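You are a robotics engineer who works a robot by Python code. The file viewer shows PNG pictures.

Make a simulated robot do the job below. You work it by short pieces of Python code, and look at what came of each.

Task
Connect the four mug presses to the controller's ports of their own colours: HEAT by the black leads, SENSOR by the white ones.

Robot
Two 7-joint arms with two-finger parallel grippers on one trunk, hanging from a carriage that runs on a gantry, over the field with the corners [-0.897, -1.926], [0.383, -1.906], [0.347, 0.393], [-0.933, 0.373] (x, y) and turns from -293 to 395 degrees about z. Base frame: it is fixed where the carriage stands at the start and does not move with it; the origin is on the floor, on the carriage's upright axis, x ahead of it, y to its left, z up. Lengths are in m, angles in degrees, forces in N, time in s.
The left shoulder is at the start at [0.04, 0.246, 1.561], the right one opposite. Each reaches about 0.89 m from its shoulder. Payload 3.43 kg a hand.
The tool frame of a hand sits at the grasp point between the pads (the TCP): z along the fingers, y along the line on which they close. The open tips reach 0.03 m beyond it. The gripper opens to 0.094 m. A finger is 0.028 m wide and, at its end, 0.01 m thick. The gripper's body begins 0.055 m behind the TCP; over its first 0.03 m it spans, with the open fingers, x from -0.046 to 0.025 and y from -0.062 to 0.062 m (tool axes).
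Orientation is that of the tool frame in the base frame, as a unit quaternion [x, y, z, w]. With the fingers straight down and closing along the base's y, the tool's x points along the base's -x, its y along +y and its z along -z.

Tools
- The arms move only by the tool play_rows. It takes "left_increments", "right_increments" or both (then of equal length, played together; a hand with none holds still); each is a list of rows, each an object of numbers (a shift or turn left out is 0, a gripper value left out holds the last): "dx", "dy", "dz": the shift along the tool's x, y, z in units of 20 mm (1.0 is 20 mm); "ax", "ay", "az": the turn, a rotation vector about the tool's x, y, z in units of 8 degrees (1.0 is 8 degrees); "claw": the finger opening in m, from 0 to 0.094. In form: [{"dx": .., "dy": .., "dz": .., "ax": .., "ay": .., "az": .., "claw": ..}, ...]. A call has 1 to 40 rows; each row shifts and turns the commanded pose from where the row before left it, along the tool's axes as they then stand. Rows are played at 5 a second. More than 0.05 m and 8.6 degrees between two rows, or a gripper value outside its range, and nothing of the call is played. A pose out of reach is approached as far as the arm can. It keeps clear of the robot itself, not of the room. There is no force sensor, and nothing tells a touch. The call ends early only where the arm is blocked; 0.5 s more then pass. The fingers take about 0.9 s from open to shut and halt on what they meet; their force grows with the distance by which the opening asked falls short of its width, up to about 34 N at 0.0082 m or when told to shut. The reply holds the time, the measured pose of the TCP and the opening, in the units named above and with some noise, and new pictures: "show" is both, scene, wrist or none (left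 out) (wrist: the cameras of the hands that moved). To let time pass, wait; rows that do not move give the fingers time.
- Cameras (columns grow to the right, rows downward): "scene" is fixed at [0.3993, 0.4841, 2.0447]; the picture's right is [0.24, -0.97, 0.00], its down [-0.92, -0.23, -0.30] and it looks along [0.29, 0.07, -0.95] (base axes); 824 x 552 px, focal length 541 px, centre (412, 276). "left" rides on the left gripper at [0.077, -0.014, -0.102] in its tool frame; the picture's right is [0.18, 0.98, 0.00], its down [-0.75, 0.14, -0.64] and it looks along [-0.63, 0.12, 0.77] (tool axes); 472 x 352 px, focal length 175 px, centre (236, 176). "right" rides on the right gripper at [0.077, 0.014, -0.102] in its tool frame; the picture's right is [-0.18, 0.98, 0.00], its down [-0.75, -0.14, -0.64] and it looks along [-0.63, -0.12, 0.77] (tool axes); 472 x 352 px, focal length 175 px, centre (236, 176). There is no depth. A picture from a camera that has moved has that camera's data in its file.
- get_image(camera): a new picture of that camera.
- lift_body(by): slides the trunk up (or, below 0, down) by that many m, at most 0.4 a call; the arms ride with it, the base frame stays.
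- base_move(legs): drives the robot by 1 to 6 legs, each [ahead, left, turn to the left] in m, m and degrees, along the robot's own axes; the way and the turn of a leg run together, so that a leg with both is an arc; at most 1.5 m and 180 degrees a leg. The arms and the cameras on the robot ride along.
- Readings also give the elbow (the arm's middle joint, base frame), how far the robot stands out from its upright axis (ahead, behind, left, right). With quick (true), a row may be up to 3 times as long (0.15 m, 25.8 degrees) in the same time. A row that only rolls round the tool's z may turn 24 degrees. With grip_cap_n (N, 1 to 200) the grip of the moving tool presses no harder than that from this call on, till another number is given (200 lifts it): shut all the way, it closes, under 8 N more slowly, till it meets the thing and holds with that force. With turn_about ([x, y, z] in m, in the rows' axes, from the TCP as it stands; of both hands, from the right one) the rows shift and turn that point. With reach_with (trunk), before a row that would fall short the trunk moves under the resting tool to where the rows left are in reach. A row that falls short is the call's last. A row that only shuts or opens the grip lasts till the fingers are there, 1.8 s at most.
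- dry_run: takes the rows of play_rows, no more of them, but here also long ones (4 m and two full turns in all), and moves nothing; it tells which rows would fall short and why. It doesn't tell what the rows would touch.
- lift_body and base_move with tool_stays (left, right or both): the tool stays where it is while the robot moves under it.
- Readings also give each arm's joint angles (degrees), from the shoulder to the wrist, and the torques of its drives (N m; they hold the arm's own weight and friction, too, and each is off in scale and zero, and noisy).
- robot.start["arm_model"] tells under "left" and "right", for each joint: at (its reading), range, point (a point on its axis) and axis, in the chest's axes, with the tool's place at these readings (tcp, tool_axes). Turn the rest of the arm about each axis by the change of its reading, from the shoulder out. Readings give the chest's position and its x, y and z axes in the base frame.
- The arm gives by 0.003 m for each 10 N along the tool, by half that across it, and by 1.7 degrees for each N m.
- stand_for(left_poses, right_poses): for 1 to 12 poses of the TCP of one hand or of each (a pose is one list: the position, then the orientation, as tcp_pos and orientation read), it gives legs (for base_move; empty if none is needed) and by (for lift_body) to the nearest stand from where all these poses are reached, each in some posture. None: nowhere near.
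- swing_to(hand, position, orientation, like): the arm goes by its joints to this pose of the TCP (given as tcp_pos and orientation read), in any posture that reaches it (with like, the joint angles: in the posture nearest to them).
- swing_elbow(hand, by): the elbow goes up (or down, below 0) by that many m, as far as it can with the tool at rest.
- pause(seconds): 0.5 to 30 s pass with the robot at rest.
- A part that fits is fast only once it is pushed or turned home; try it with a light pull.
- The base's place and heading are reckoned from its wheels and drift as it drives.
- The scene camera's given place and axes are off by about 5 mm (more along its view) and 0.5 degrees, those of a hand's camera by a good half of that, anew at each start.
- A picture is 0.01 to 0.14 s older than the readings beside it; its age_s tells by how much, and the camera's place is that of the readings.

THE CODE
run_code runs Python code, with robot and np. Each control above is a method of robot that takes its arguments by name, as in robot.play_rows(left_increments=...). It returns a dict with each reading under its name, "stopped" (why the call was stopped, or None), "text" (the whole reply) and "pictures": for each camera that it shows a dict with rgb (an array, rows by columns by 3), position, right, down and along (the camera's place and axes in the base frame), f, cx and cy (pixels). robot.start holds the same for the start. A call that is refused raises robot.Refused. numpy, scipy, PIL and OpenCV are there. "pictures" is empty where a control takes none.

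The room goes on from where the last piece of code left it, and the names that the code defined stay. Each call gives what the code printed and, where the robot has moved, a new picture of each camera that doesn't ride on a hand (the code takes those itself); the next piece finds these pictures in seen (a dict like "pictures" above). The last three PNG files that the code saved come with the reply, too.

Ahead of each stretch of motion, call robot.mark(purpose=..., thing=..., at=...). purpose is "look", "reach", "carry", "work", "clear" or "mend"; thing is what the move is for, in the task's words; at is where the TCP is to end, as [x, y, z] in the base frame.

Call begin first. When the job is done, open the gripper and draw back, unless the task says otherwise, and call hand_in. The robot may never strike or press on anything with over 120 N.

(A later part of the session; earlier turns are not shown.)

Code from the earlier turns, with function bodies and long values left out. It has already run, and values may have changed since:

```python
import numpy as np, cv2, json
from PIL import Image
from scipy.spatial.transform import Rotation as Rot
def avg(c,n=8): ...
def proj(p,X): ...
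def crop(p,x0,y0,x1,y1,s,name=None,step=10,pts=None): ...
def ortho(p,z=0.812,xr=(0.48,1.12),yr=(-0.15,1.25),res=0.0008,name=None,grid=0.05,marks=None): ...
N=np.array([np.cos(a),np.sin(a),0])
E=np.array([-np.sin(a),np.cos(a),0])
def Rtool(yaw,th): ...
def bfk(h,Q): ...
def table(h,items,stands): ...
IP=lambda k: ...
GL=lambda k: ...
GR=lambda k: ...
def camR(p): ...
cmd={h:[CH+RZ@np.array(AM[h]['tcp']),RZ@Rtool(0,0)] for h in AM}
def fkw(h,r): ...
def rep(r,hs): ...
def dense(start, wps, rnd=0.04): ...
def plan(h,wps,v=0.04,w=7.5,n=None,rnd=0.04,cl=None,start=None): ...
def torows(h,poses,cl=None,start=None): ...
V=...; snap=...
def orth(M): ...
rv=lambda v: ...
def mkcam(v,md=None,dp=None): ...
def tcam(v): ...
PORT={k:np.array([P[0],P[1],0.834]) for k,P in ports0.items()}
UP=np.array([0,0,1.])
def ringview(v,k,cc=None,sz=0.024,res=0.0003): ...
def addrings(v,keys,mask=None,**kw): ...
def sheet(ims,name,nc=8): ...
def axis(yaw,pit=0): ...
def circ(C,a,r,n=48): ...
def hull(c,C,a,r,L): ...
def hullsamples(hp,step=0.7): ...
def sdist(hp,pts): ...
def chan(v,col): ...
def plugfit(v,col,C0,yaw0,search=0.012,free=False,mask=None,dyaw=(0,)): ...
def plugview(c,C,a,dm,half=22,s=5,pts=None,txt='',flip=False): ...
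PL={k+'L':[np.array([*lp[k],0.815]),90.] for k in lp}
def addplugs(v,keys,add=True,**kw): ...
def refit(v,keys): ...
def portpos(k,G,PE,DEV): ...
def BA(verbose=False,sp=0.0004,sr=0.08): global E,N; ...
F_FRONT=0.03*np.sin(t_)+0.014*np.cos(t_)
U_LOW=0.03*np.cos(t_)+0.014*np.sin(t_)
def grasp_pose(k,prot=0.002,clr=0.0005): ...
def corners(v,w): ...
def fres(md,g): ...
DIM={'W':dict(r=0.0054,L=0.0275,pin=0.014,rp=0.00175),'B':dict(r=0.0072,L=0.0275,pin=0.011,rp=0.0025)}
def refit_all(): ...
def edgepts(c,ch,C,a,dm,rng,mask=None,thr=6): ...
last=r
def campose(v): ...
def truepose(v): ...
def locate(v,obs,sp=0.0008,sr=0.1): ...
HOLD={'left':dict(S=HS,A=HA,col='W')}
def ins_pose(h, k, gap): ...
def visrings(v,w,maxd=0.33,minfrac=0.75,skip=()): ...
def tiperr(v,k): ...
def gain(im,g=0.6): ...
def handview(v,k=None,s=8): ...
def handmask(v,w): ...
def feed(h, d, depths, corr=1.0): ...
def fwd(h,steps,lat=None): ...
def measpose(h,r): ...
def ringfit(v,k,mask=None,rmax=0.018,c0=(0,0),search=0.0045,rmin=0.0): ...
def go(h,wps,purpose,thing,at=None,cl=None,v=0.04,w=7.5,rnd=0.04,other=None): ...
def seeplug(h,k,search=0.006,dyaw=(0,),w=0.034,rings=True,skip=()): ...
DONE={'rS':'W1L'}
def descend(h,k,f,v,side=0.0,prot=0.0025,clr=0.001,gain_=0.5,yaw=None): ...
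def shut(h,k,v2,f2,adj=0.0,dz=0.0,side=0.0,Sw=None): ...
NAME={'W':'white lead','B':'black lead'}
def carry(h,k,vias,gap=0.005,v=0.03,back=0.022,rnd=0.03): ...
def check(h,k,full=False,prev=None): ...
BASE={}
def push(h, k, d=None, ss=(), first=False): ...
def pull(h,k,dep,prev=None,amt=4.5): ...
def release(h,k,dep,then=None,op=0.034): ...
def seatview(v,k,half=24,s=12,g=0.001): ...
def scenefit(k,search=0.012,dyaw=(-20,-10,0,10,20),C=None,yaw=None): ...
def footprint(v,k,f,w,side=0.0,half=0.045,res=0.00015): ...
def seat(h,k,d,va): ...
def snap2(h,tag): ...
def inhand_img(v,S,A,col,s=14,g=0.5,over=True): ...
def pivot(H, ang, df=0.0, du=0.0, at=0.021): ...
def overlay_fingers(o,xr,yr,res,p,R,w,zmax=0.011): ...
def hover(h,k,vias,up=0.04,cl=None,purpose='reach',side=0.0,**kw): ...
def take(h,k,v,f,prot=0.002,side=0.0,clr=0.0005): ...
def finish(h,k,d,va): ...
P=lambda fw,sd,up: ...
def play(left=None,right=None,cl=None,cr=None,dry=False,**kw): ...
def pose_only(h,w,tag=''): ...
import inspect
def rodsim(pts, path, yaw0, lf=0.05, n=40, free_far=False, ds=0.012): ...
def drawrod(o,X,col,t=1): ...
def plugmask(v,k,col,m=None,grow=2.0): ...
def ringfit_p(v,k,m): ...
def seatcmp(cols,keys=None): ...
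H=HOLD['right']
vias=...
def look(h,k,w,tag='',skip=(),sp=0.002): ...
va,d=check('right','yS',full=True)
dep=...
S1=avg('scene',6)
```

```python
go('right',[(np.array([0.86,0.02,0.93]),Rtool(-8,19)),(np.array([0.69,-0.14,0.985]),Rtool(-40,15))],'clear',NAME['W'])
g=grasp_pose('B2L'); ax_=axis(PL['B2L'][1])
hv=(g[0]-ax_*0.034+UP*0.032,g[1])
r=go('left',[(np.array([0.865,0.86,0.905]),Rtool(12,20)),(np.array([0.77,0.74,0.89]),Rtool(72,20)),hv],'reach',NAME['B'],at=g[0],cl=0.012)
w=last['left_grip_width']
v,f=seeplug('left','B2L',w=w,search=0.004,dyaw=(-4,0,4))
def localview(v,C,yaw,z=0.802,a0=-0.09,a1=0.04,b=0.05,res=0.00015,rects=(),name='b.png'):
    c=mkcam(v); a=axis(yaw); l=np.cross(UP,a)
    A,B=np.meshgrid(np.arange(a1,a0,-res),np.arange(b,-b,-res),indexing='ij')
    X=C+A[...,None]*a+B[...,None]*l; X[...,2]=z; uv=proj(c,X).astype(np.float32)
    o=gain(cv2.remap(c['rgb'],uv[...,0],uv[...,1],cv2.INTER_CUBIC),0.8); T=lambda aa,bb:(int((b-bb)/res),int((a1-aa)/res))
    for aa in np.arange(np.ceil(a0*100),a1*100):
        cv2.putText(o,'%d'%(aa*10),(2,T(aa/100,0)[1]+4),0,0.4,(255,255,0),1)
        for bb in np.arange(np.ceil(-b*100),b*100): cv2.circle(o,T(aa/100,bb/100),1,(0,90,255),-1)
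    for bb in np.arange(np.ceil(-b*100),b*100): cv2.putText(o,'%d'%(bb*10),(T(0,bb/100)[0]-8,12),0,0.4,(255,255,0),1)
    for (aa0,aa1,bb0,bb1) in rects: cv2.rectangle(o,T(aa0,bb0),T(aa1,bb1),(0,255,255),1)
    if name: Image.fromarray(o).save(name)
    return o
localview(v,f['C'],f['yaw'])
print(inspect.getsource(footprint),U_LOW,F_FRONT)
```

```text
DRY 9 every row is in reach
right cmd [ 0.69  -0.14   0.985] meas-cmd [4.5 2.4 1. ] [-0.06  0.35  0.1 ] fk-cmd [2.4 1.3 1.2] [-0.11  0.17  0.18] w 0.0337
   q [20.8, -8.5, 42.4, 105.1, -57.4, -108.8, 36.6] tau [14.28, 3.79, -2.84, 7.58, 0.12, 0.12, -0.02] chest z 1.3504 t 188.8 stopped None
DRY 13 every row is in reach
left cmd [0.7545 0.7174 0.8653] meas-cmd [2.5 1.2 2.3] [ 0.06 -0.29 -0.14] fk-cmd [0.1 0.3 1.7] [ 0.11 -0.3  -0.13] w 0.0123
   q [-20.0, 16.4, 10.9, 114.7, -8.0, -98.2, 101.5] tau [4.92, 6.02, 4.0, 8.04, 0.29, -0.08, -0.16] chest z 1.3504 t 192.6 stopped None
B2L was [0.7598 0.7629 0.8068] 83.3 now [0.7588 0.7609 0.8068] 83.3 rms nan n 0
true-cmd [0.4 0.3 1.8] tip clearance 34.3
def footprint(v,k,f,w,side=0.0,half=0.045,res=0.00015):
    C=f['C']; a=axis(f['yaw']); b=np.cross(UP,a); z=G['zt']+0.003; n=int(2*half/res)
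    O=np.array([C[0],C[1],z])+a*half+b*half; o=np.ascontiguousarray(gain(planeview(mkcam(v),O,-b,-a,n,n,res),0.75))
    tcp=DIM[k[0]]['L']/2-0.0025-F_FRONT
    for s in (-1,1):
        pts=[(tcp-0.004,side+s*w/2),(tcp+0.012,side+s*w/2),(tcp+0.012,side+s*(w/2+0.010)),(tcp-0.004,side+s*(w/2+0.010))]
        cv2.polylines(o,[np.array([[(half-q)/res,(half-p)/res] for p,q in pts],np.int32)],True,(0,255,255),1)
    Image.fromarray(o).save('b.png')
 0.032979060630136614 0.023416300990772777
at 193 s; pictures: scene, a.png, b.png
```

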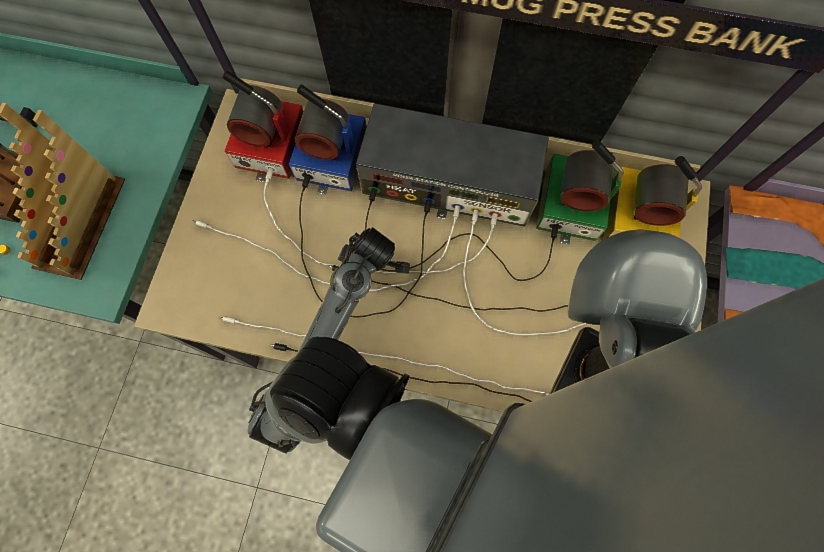

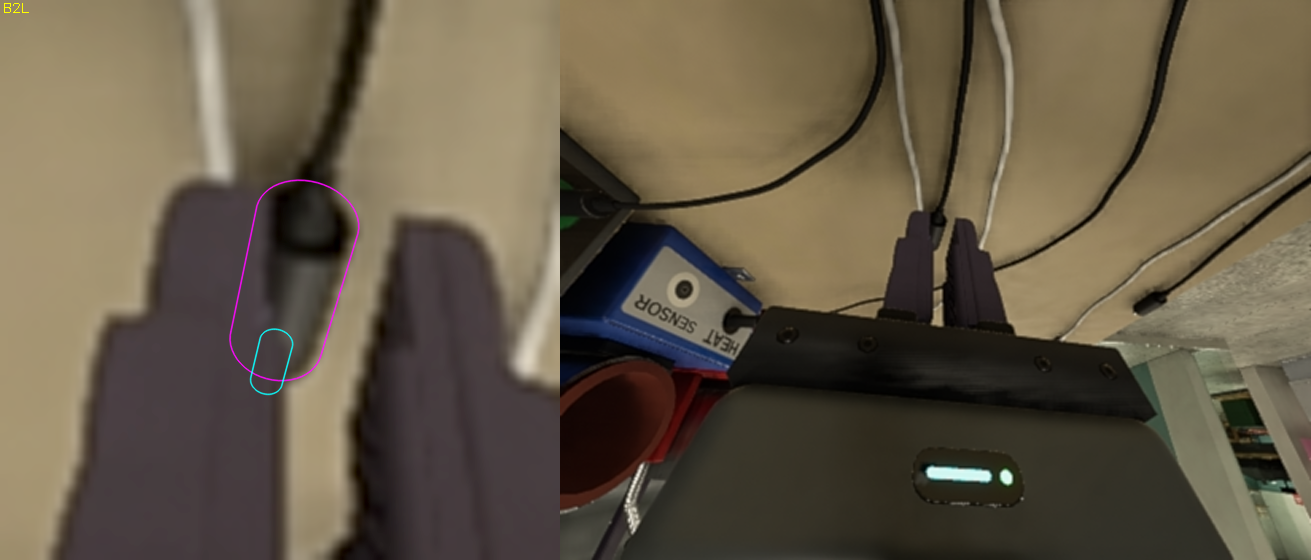

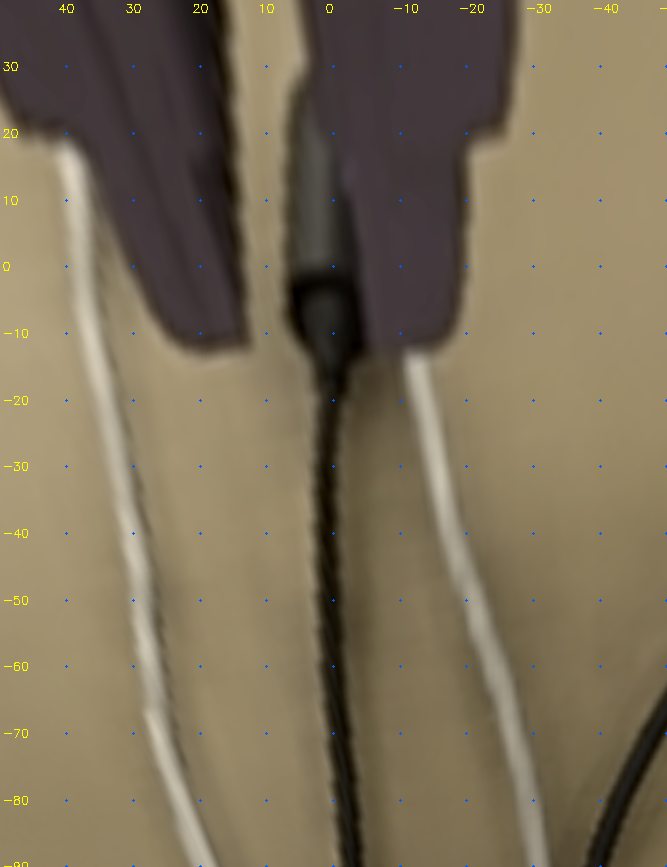

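```python
PL['B2L']=[f['C'].copy(),f['yaw']]
g=grasp_pose('B2L'); ax_=axis(PL['B2L'][1]); lf_=np.cross(UP,ax_); e=truepose(v)[0]-cmd['left'][0]; e[2]=0.0013
land=(g[0]-ax_*0.035+lf_*0.0028-e,g[1])
robot.mark(purpose='reach',thing=NAME['B'],at=np.round(g[0],4).tolist())
play(left=plan('left',[land],v=0.02))
vl=pose_only('left',0.012,'B2L land')
p_,R_=truepose(vl); print('a,b',(p_-f['C'])@ax_*1e3,(p_-f['C'])@lf_*1e3)
localview(vl,f['C'],f['yaw'])
Image.fromarray(cv2.resize(vl['rgb'][60:220,150:330],None,fx=5,fy=5,interpolation=cv2.INTER_CUBIC)).save('a.png')
```

```text
left cmd [0.7502 0.7144 0.832 ] meas-cmd [1.  2.  0.8] [ 0.14 -0.21 -0.13] fk-cmd [0.3 1.3 0.8] [ 0.19 -0.35 -0.18] w 0.0123
   q [-20.8, 18.3, 7.5, 110.1, -6.9, -93.1, 104.5] tau [4.13, 5.21, 4.12, 8.46, 0.4, -0.04, -0.14] chest z 1.3505 t 193.4 stopped None
true-cmd [0.1 1.2 0.8] tip clearance 0.0
a,b -45.92730092229672 3.1689263373022394
at 194 s; pictures: scene, b.png, a.png
```

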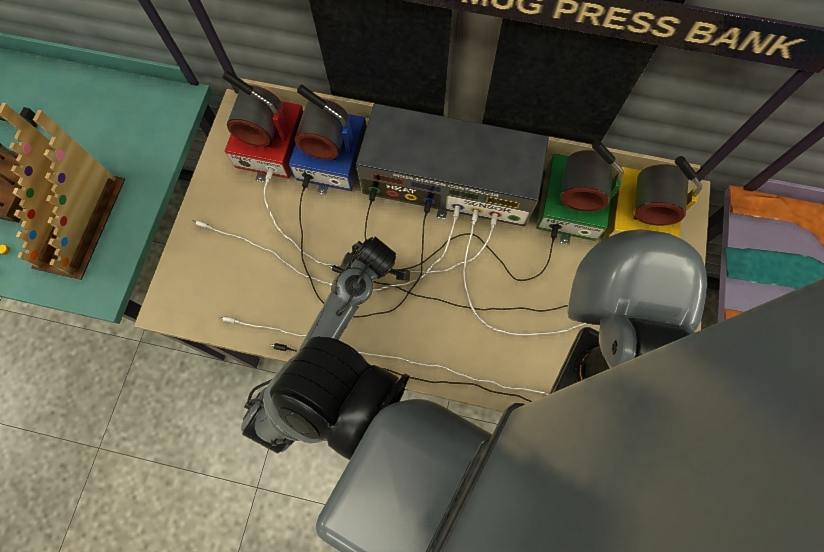

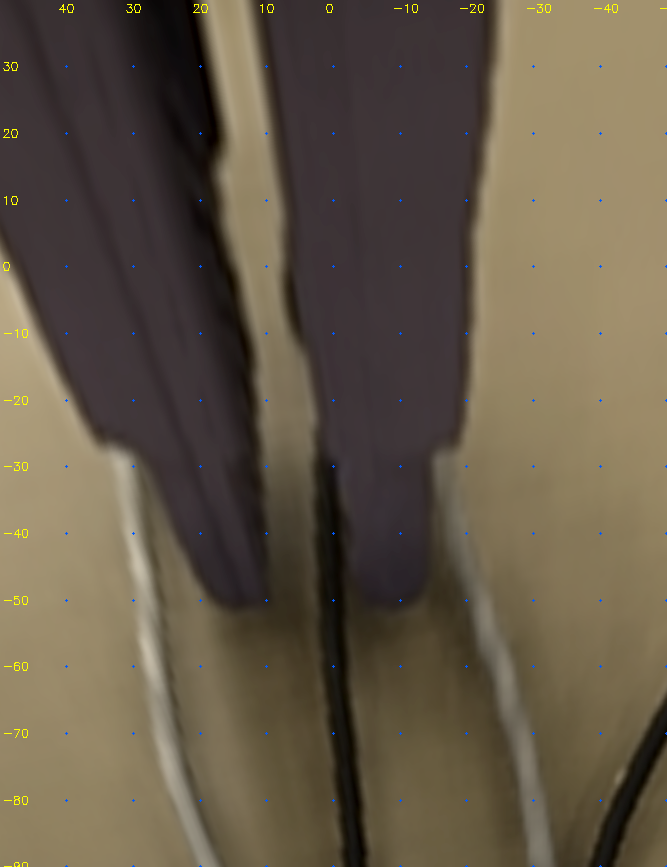

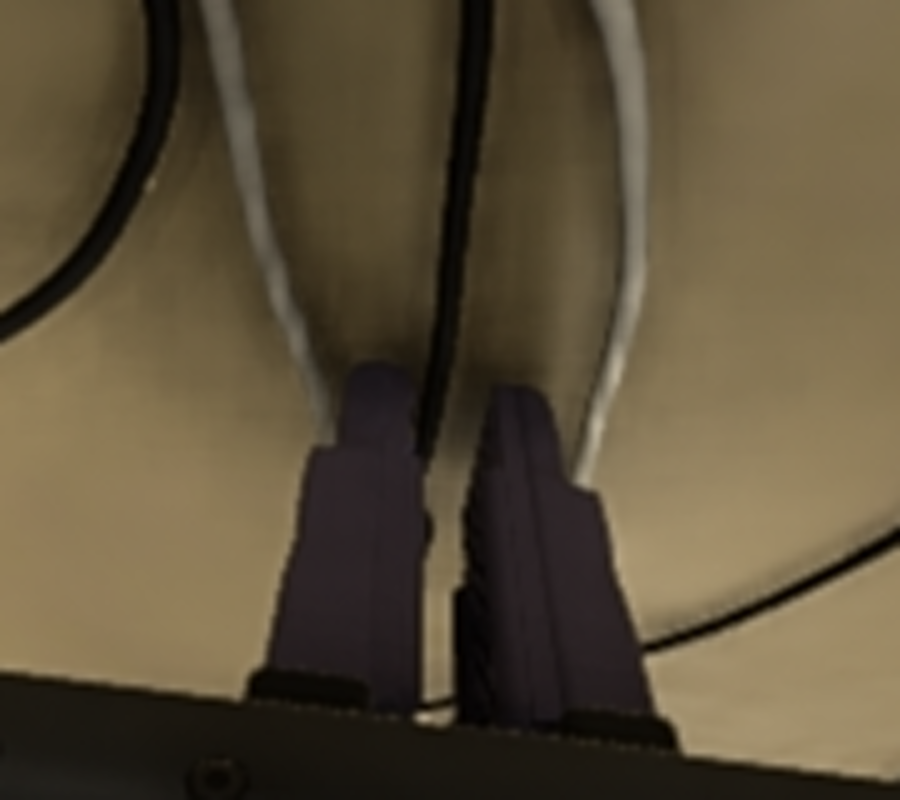

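```python
p0,R0_=cmd['left']; q0=p0+UP*0.0004
adv=(g[0]-p_)@ax_; sd=(g[0]-p_)@lf_; print(adv,sd)
rows=[(q0,R0_),(q0,R0_)]+[(q0+ax_*adv*t+lf_*sd*min(1,1.5*t),R0_) for t in (0.25,0.55,0.85,1.0)]
play(left=rows,cl={1:0.038,2:0.046,3:0.054})
v2,f2=seeplug('left','B2L',w=0.054,search=0.004,dyaw=(-5,0,5))
p_,R_=truepose(v2); a2=axis(f2['yaw']); print('protrusion %.1f side %.1f'%(((f2['C']+a2*DIM['B']['L']/2-p_)@a2-F_FRONT)*1e3,(f2['C']-p_)@R_[:,1]*1e3))
localview(v2,f2['C'],f2['yaw'],a0=-0.06)
```

```text
0.03411099993152396 -0.0031689263373022507
left cmd [0.7573 0.7479 0.8324] meas-cmd [2.6 0.2 0.2] [-0.03 -0.19 -0.21] fk-cmd [ 0.  -0.6 -0.1] [-0.04 -0.17 -0.19] w 0.0544
   q [-20.3, 16.4, 13.5, 108.2, -7.9, -91.4, 99.0] tau [4.98, 6.18, 4.6, 7.92, 0.33, 0.01, -0.21] chest z 1.3504 t 195.4 stopped None
bS [-0.3 -0.3]; dp [-0.07  0.14  0.17] [ 0.01 -0.02  0.02] res px [[0.01, 0.06]]
B2L was [0.7588 0.7609 0.8068] 83.3 now [0.7591 0.7615 0.8068] 82.8 rms 0.15 n 91
true-cmd [ 0.2 -0.5  0.1] tip clearance -0.3
protrusion 4.4 side 0.2
at 195 s; pictures: scene, a.png, b.png
```

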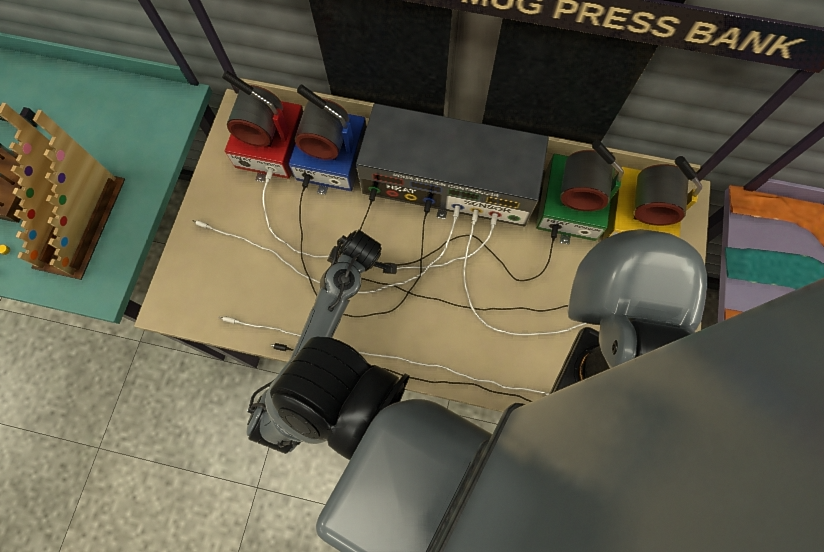

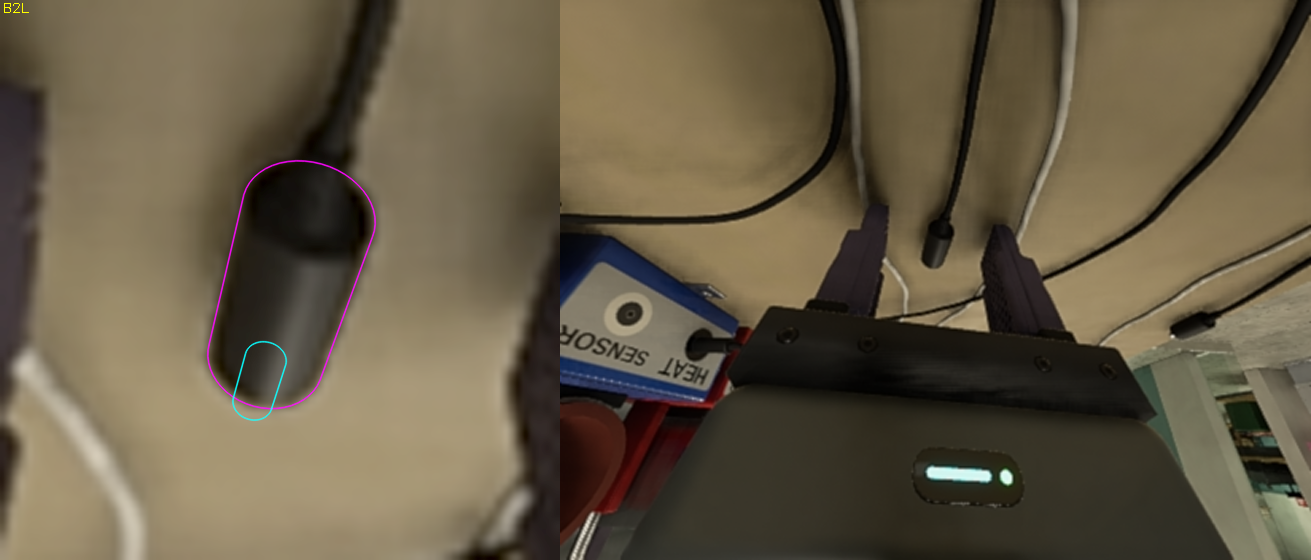

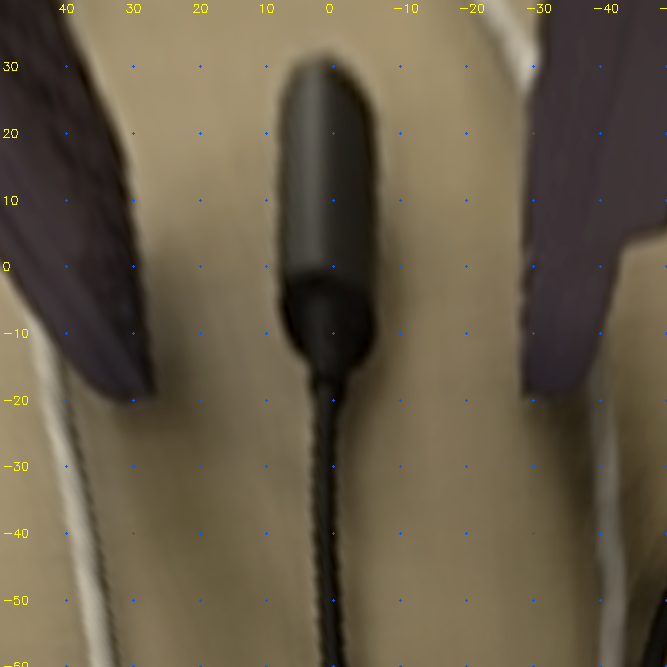

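```python
v3=shut('left','B2L',v2,f2,adj=0.0022,dz=0.0003)
print(last['left_grip_width'])
Image.fromarray(cv2.resize(v3['rgb'],(1180,880),interpolation=cv2.INTER_CUBIC)).save('b.png')
```

```text
left cmd [0.7576 0.7501 0.8327] meas-cmd [1.2 0.6 1.6] [-0.03 -0.19 -0.21] fk-cmd [-0.1 -0.7  0.2] [-0.01 -0.12 -0.26] w 0.0137
   q [-20.3, 16.3, 13.9, 108.2, -8.0, -91.4, 98.6] tau [4.53, 5.71, 4.45, 8.01, 0.28, -0.09, -0.2] chest z 1.3504 t 197.1 stopped None
dp [ 0.14 -0.1   0.16] [ 0.01 -0.01 -0.01] res px [[-0.04, 0.02]]
shoulder in tool [-0.0151  0.      0.0338] lean 20.01 protrusion 2.4 clearance 0.6
0.0137
at 197 s; pictures: scene, a.png, b.png
```

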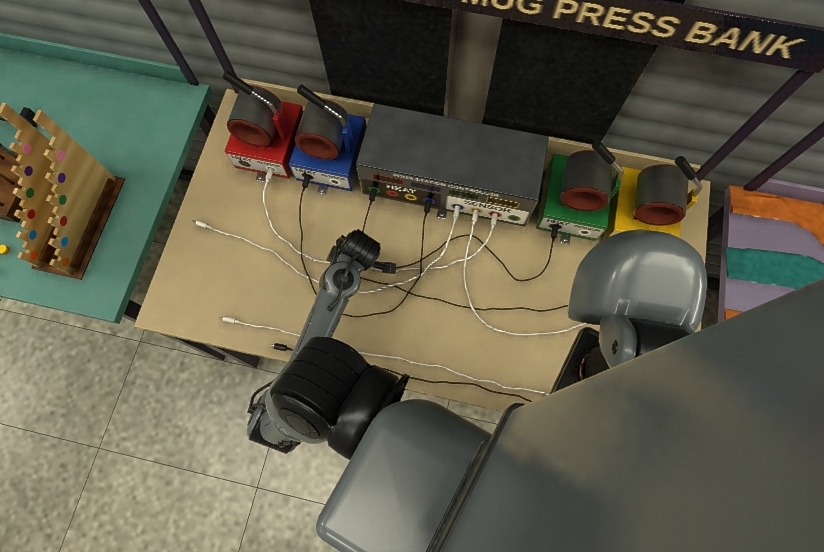

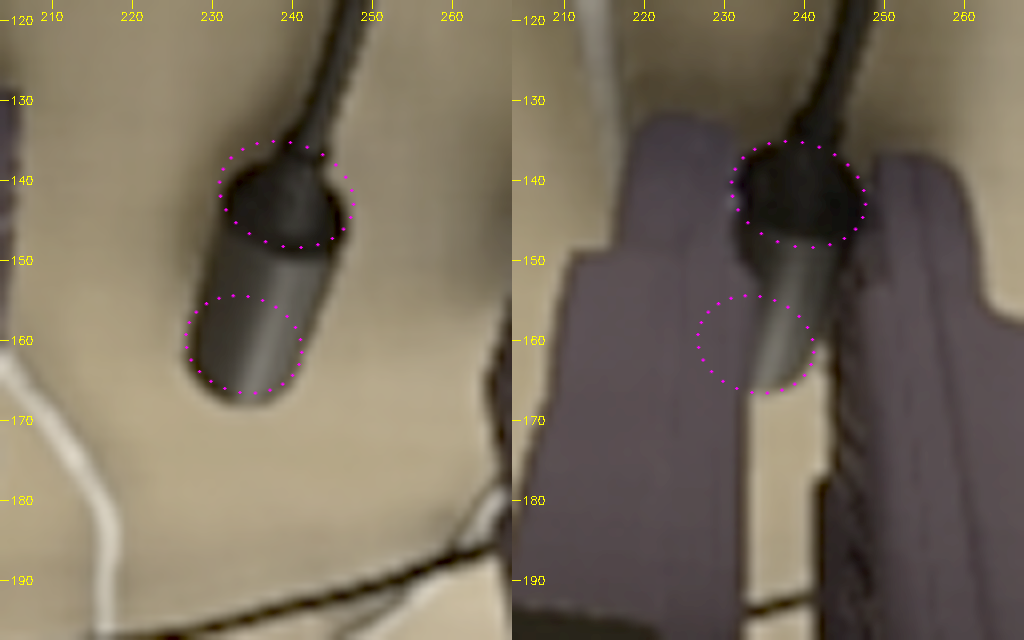

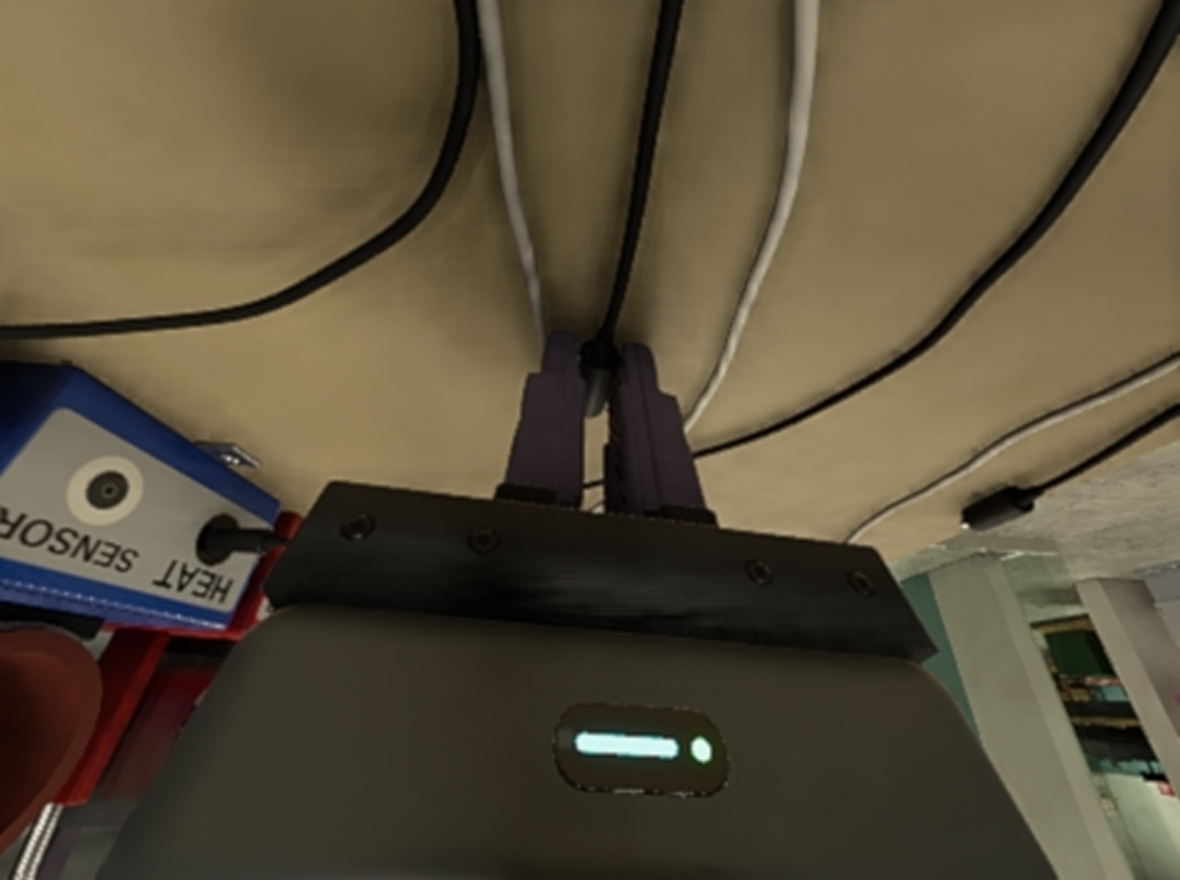

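```python
vias=[(np.array([0.761,0.752,0.856]),Rtool(82,20)),(np.array([0.815,0.73,0.868]),Rtool(52,20)),(np.array([0.868,0.66,0.869]),Rtool(12,20))]
va,d=carry('left','cHy',vias,rnd=0.04)
def rimview(vs,g=0.5,x0=222,y0=122,x1=256,y1=182,s=10):
    return np.hstack([gain(crop(u,x0,y0,x1,y1,s),g) for u in vs])
Image.fromarray(rimview([v3,va]+[[vv for vv in V if vv.get('tag')==t][0] for t in ('bH','cHg','cHb')])).save('b.png')
Image.fromarray(gain(cv2.resize(va['rgb'][110:210,140:360],None,fx=7,fy=7,interpolation=cv2.INTER_CUBIC),0.55)).save('c.png')
```

```text
DRY 15 every row is in reach
left cmd [0.9312 0.6336 0.8653] meas-cmd [0.7 0.4 1.5] [ 0.29 -0.14  0.09] fk-cmd [-0.3  0.   1.2] [ 0.19 -0.04 -0.05] w 0.0137
   q [5.6, 13.0, 16.6, 91.3, -47.3, -75.6, 48.4] tau [12.79, 6.42, 3.21, 8.64, 0.22, 0.37, -0.18] chest z 1.3492 t 200.6 stopped None
bS [ 1.1 -0.2] s=0.028; [cHg] [0.9 0.4] s=0.139; [cHb] [0.4 0.3] s=0.313; [cSb] [ 0.6 -0.5] s=0.068; 
dp [ 0.22 -0.82  0.07] [-0.01 -0.    0.01] res px [[0.0, 0.03], [-0.05, -0.47], [-0.03, 0.22]]
cHy pin tip: gap 5.2  left -0.85  up 1.40 mm;  axis yaw 0.03 pitch 0.09
at 201 s; pictures: scene, a.png, b.png, c.png
```

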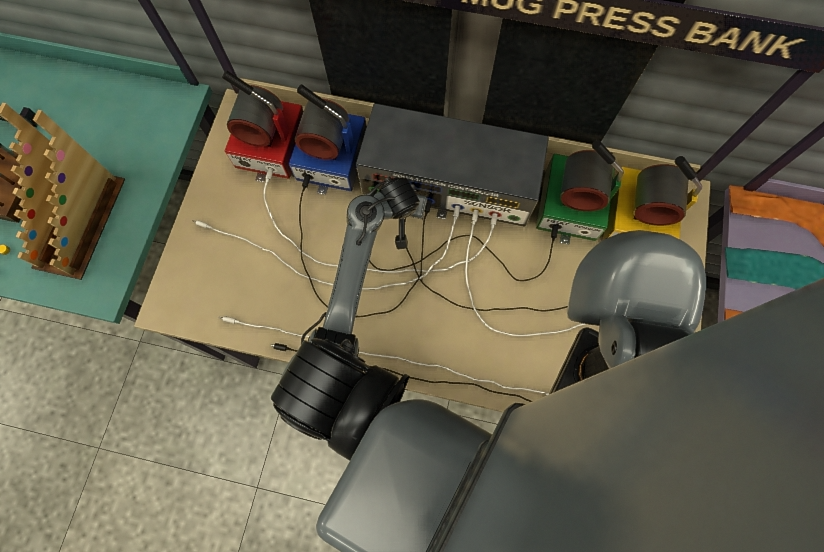

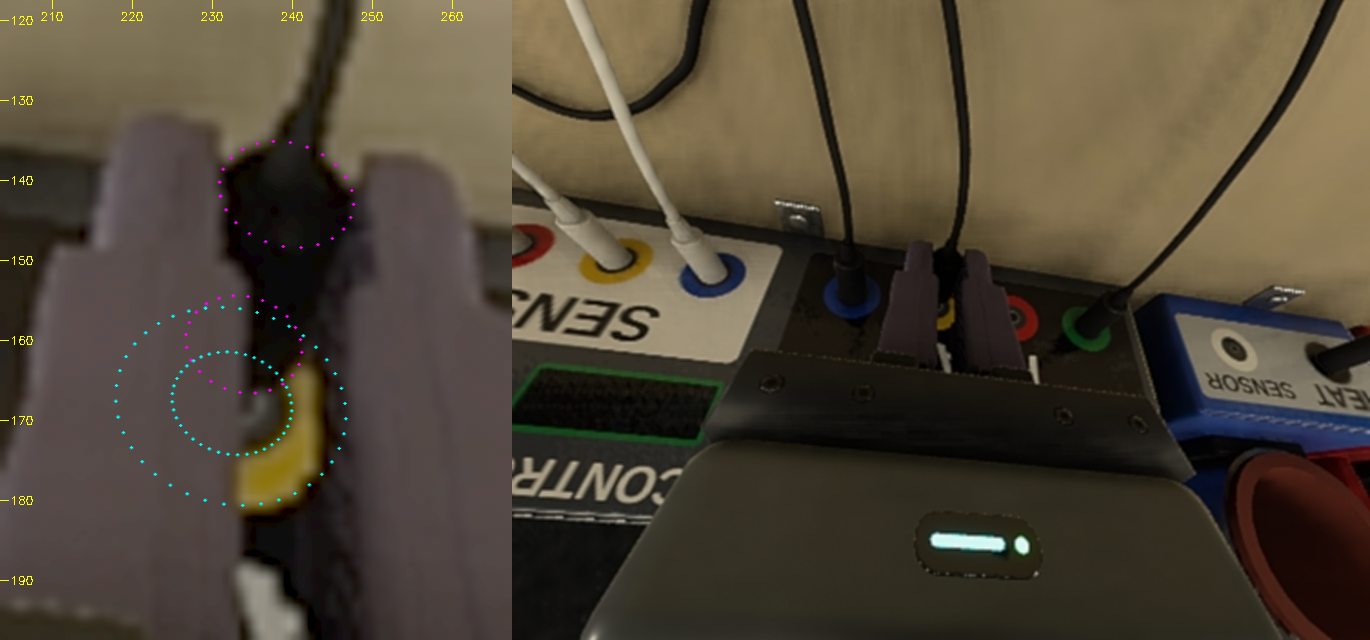

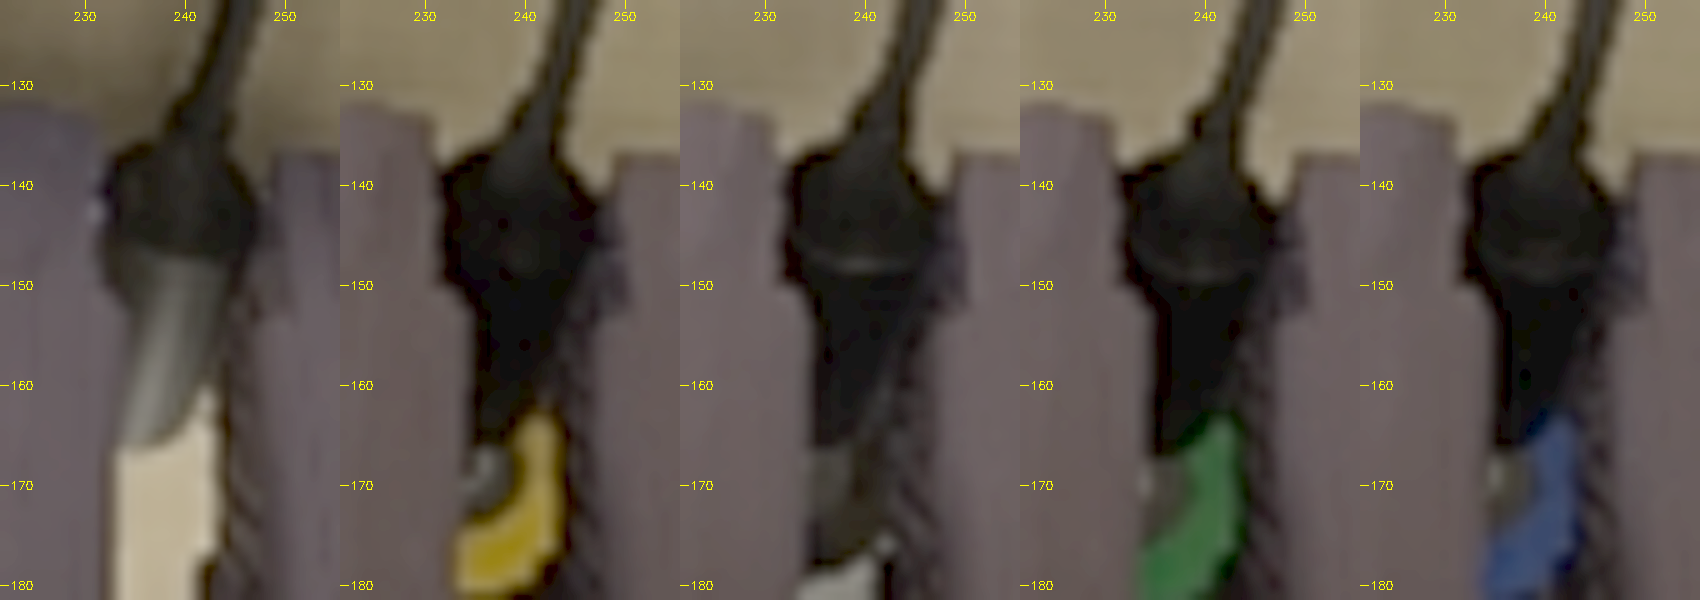

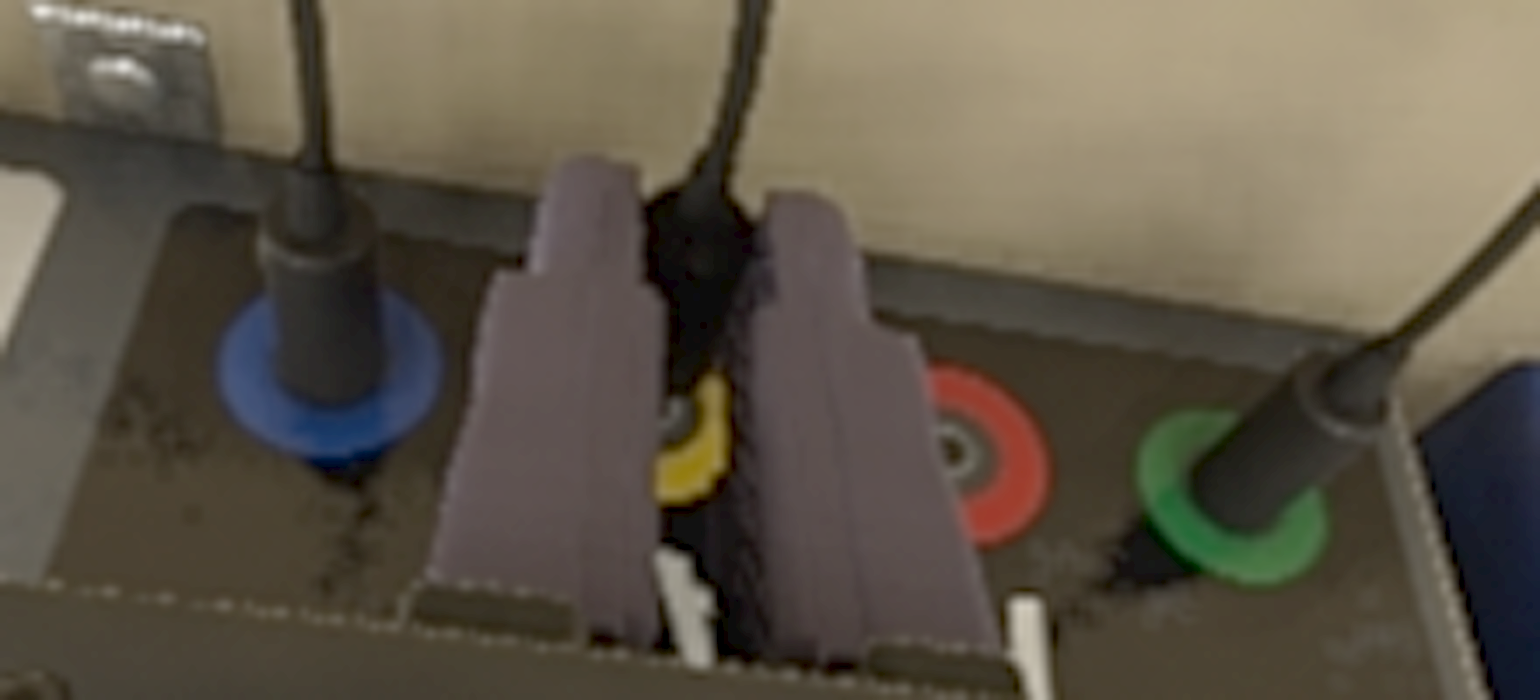

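```python
def seatgrid(v,ks,s=10,half=24):
    return np.vstack([np.hstack([seatview(v,k,half=half,s=s)[:,2*half*s:] for k in ks]),np.hstack([seatview(v,k,half=half,s=s)[:,:2*half*s] for k in ks])])
Image.fromarray(seatgrid(va,['cHb','cHg','cSb','cSy'])).save('b.png')
```

```text
at 201 s; pictures: b.png
```

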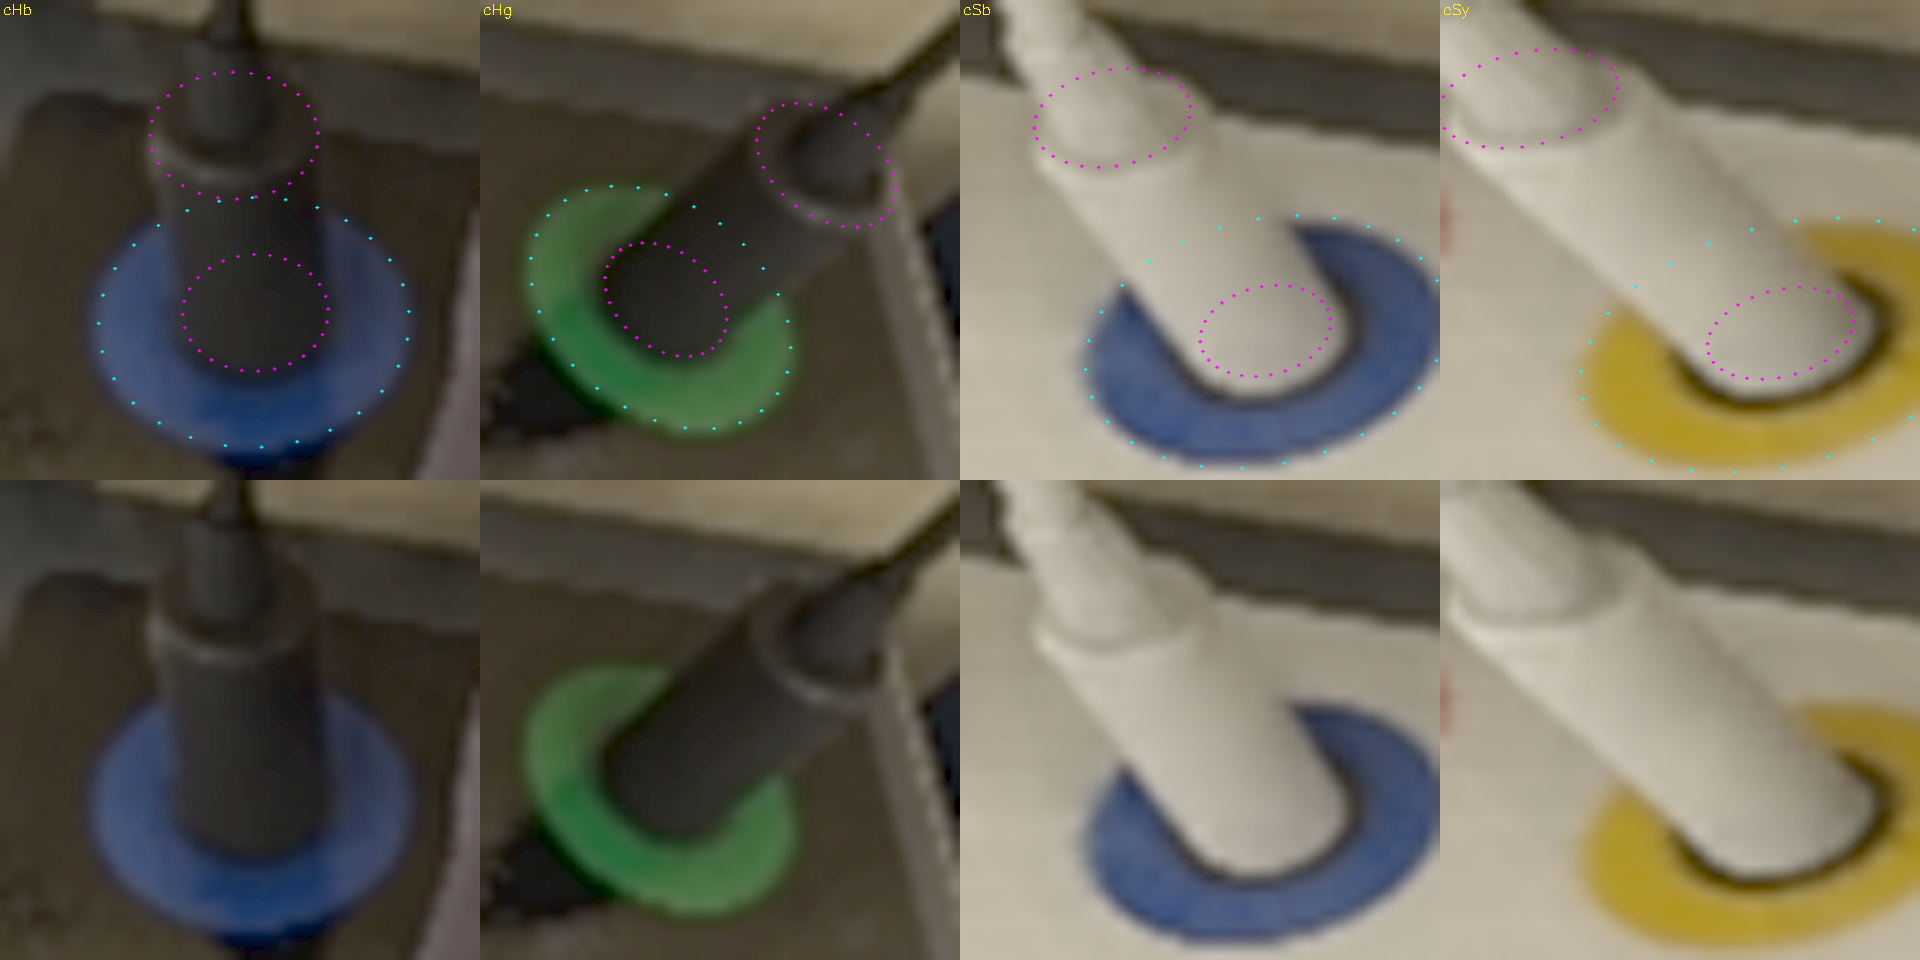

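```python
def seat(h,k,d,va):
    col=HOLD[h]['col']; g=d@N*1e3
    push(h,k,d,[g*0.55,-1,2,5])
    vb,d=check(h,k,prev=va)
    if d@N<0.0016: print('NOT ENTERED'); return vb,d
    lat=d-(d@N)*N
    if np.abs(lat).max()>0.0004: BASE[h]=(BASE[h][0]-np.clip(lat,-0.0012,0.0012),BASE[h][1]); print('re-centred',(-lat*1e3).round(2))
    push(h,k,None,[9,13,16.5,19.5,22,22] if col=='W' else [9,13,16.5,19.5,20.5,20.5])
    return check(h,k,prev=vb)
ve,dep,ok=finish('left','cHy',d,va)
print(dep,ok)
Image.fromarray(rimview([vv for vv in V if vv.get('tag')=='cHy'][-4:])).save('b.png')
```

```text
left cmd [0.9414 0.6346 0.8641] meas-cmd [-2.3  1.3 -0.1] [ 0.1   0.31 -0.18] fk-cmd [-2.2 -0.6  3.4] [ 0.25  0.14 -0.18] w 0.0137
   q [7.0, 13.6, 16.0, 89.4, -46.8, -75.3, 48.0] tau [15.57, 6.58, 3.43, 9.16, 0.79, 0.99, -0.15] chest z 1.3509 t 201.7 stopped None
bS [-0.5 -0.5] s=0.036; [cHg] [0.3 0.1] s=0.166; [cHb] [0.5 0.1] s=0.323; [cSb] [ 0.8 -0.8] s=0.081; 
dp [-0.58 -0.56  0.88] [-0.   -0.    0.03] res px [[0.04, 0.04], [-0.28, -0.49], [-0.0, 0.23]]
cHy pin tip: gap -0.8  left 0.66  up -0.52 mm;  axis yaw -0.15 pitch -0.22
NOT ENTERED
NOT HOME 0.7650318226223637
0.7650318226223637 False
at 202 s; pictures: scene, a.png, b.png
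```

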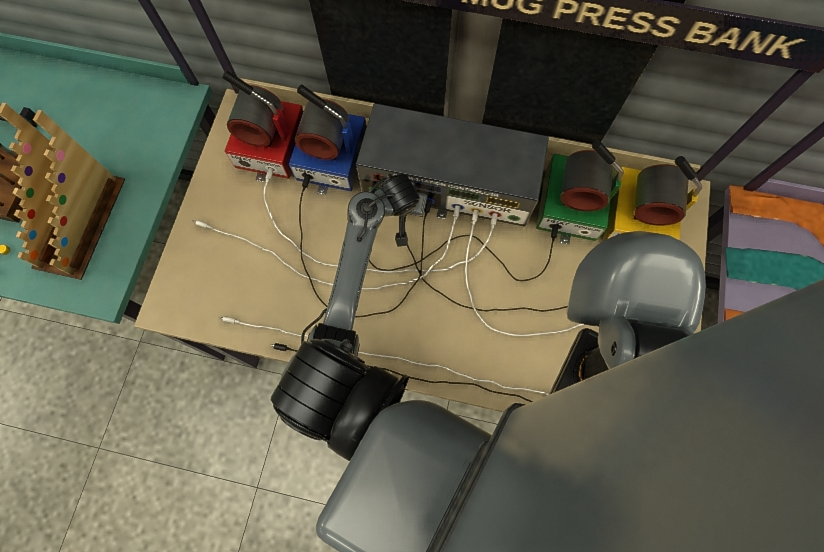

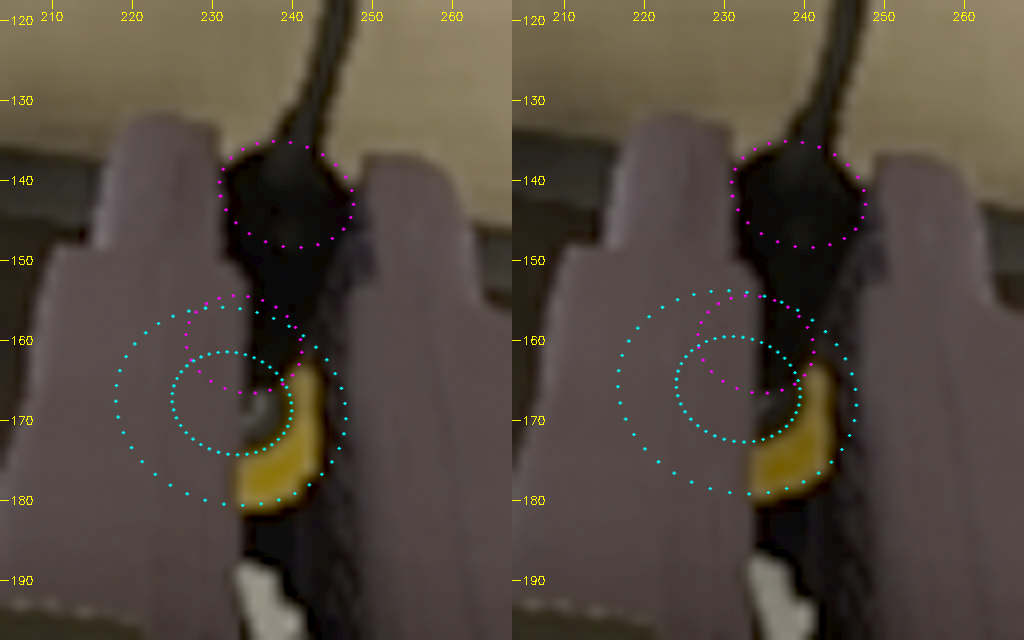

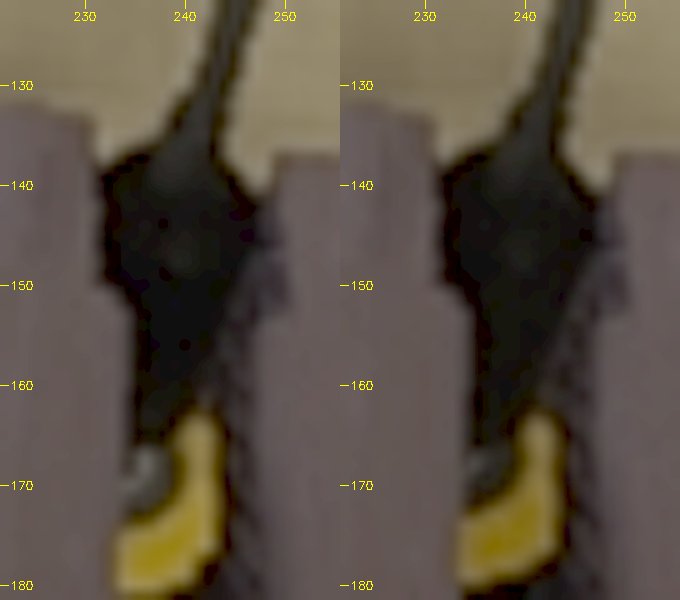

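```python
vs_=[vv for vv in V if vv.get('tag')=='cHy'][-2:]
def colmask(v,k):
    # pixels of the finger slit below the held plug
    m=np.zeros(v['rgb'].shape[:2],np.uint8)
    cv2.fillPoly(m,[np.array([(235,168),(239,167),(241,164),(242,164),(242,176),(240,179),(239,184),(235,184)],np.int32)],1); return m>0
for u in vs_:
    m=handmask(u,0.0137)
    for kk,mm,kw in (('cHr',m,{}),('cHy',colmask(u,'cHy'),{})):
        o=ringfit(u,kk,mm,rmax=0.018,search=0.003,**kw); print(kk,None if o is None else ((o[1]*1e3).round(2),round(o[2],3)))
    print(truepose(u)[0].round(4))
def panelview(v,y0,y1,res=0.00012,h=0.022):
    c=mkcam(v); P0=PORT['cHy']; s=np.arange(y1-P0[1],y0-P0[1],-res); t=np.arange(h,-h,-res)
    X=P0+s[None,:,None]*E+t[:,None,None]*UP; uv=proj(c,X).astype(np.float32)
    o=gain(cv2.remap(c['rgb'],uv[...,0],uv[...,1],cv2.INTER_CUBIC),0.6)
    for k,Pk in PORT.items():
        for rr in (0.015,0.0078,0.003):
            for q in circ(Pk,N,rr,36): cv2.circle(o,(int(round((s[0]-(q-P0)@E)/res*16)),int(round((h-(q[2]-P0[2]))/res*16))),14,(0,255,255),-1,cv2.LINE_AA,4)
    return o
Image.fromarray(np.vstack([panelview(u,0.565,0.75) for u in vs_])).save('b.png')
```

```text
cHr (array([-0.11,  0.09]), np.float64(0.017))
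cHy (array([-0.23, -0.46]), np.float64(0.057))
[0.9309 0.6326 0.8666]
cHr (array([0.34, 0.18]), np.float64(0.028))
cHy (array([0., 0.]), np.float64(0.03))
[0.937  0.6343 0.8649]
at 202 s; pictures: b.png
```

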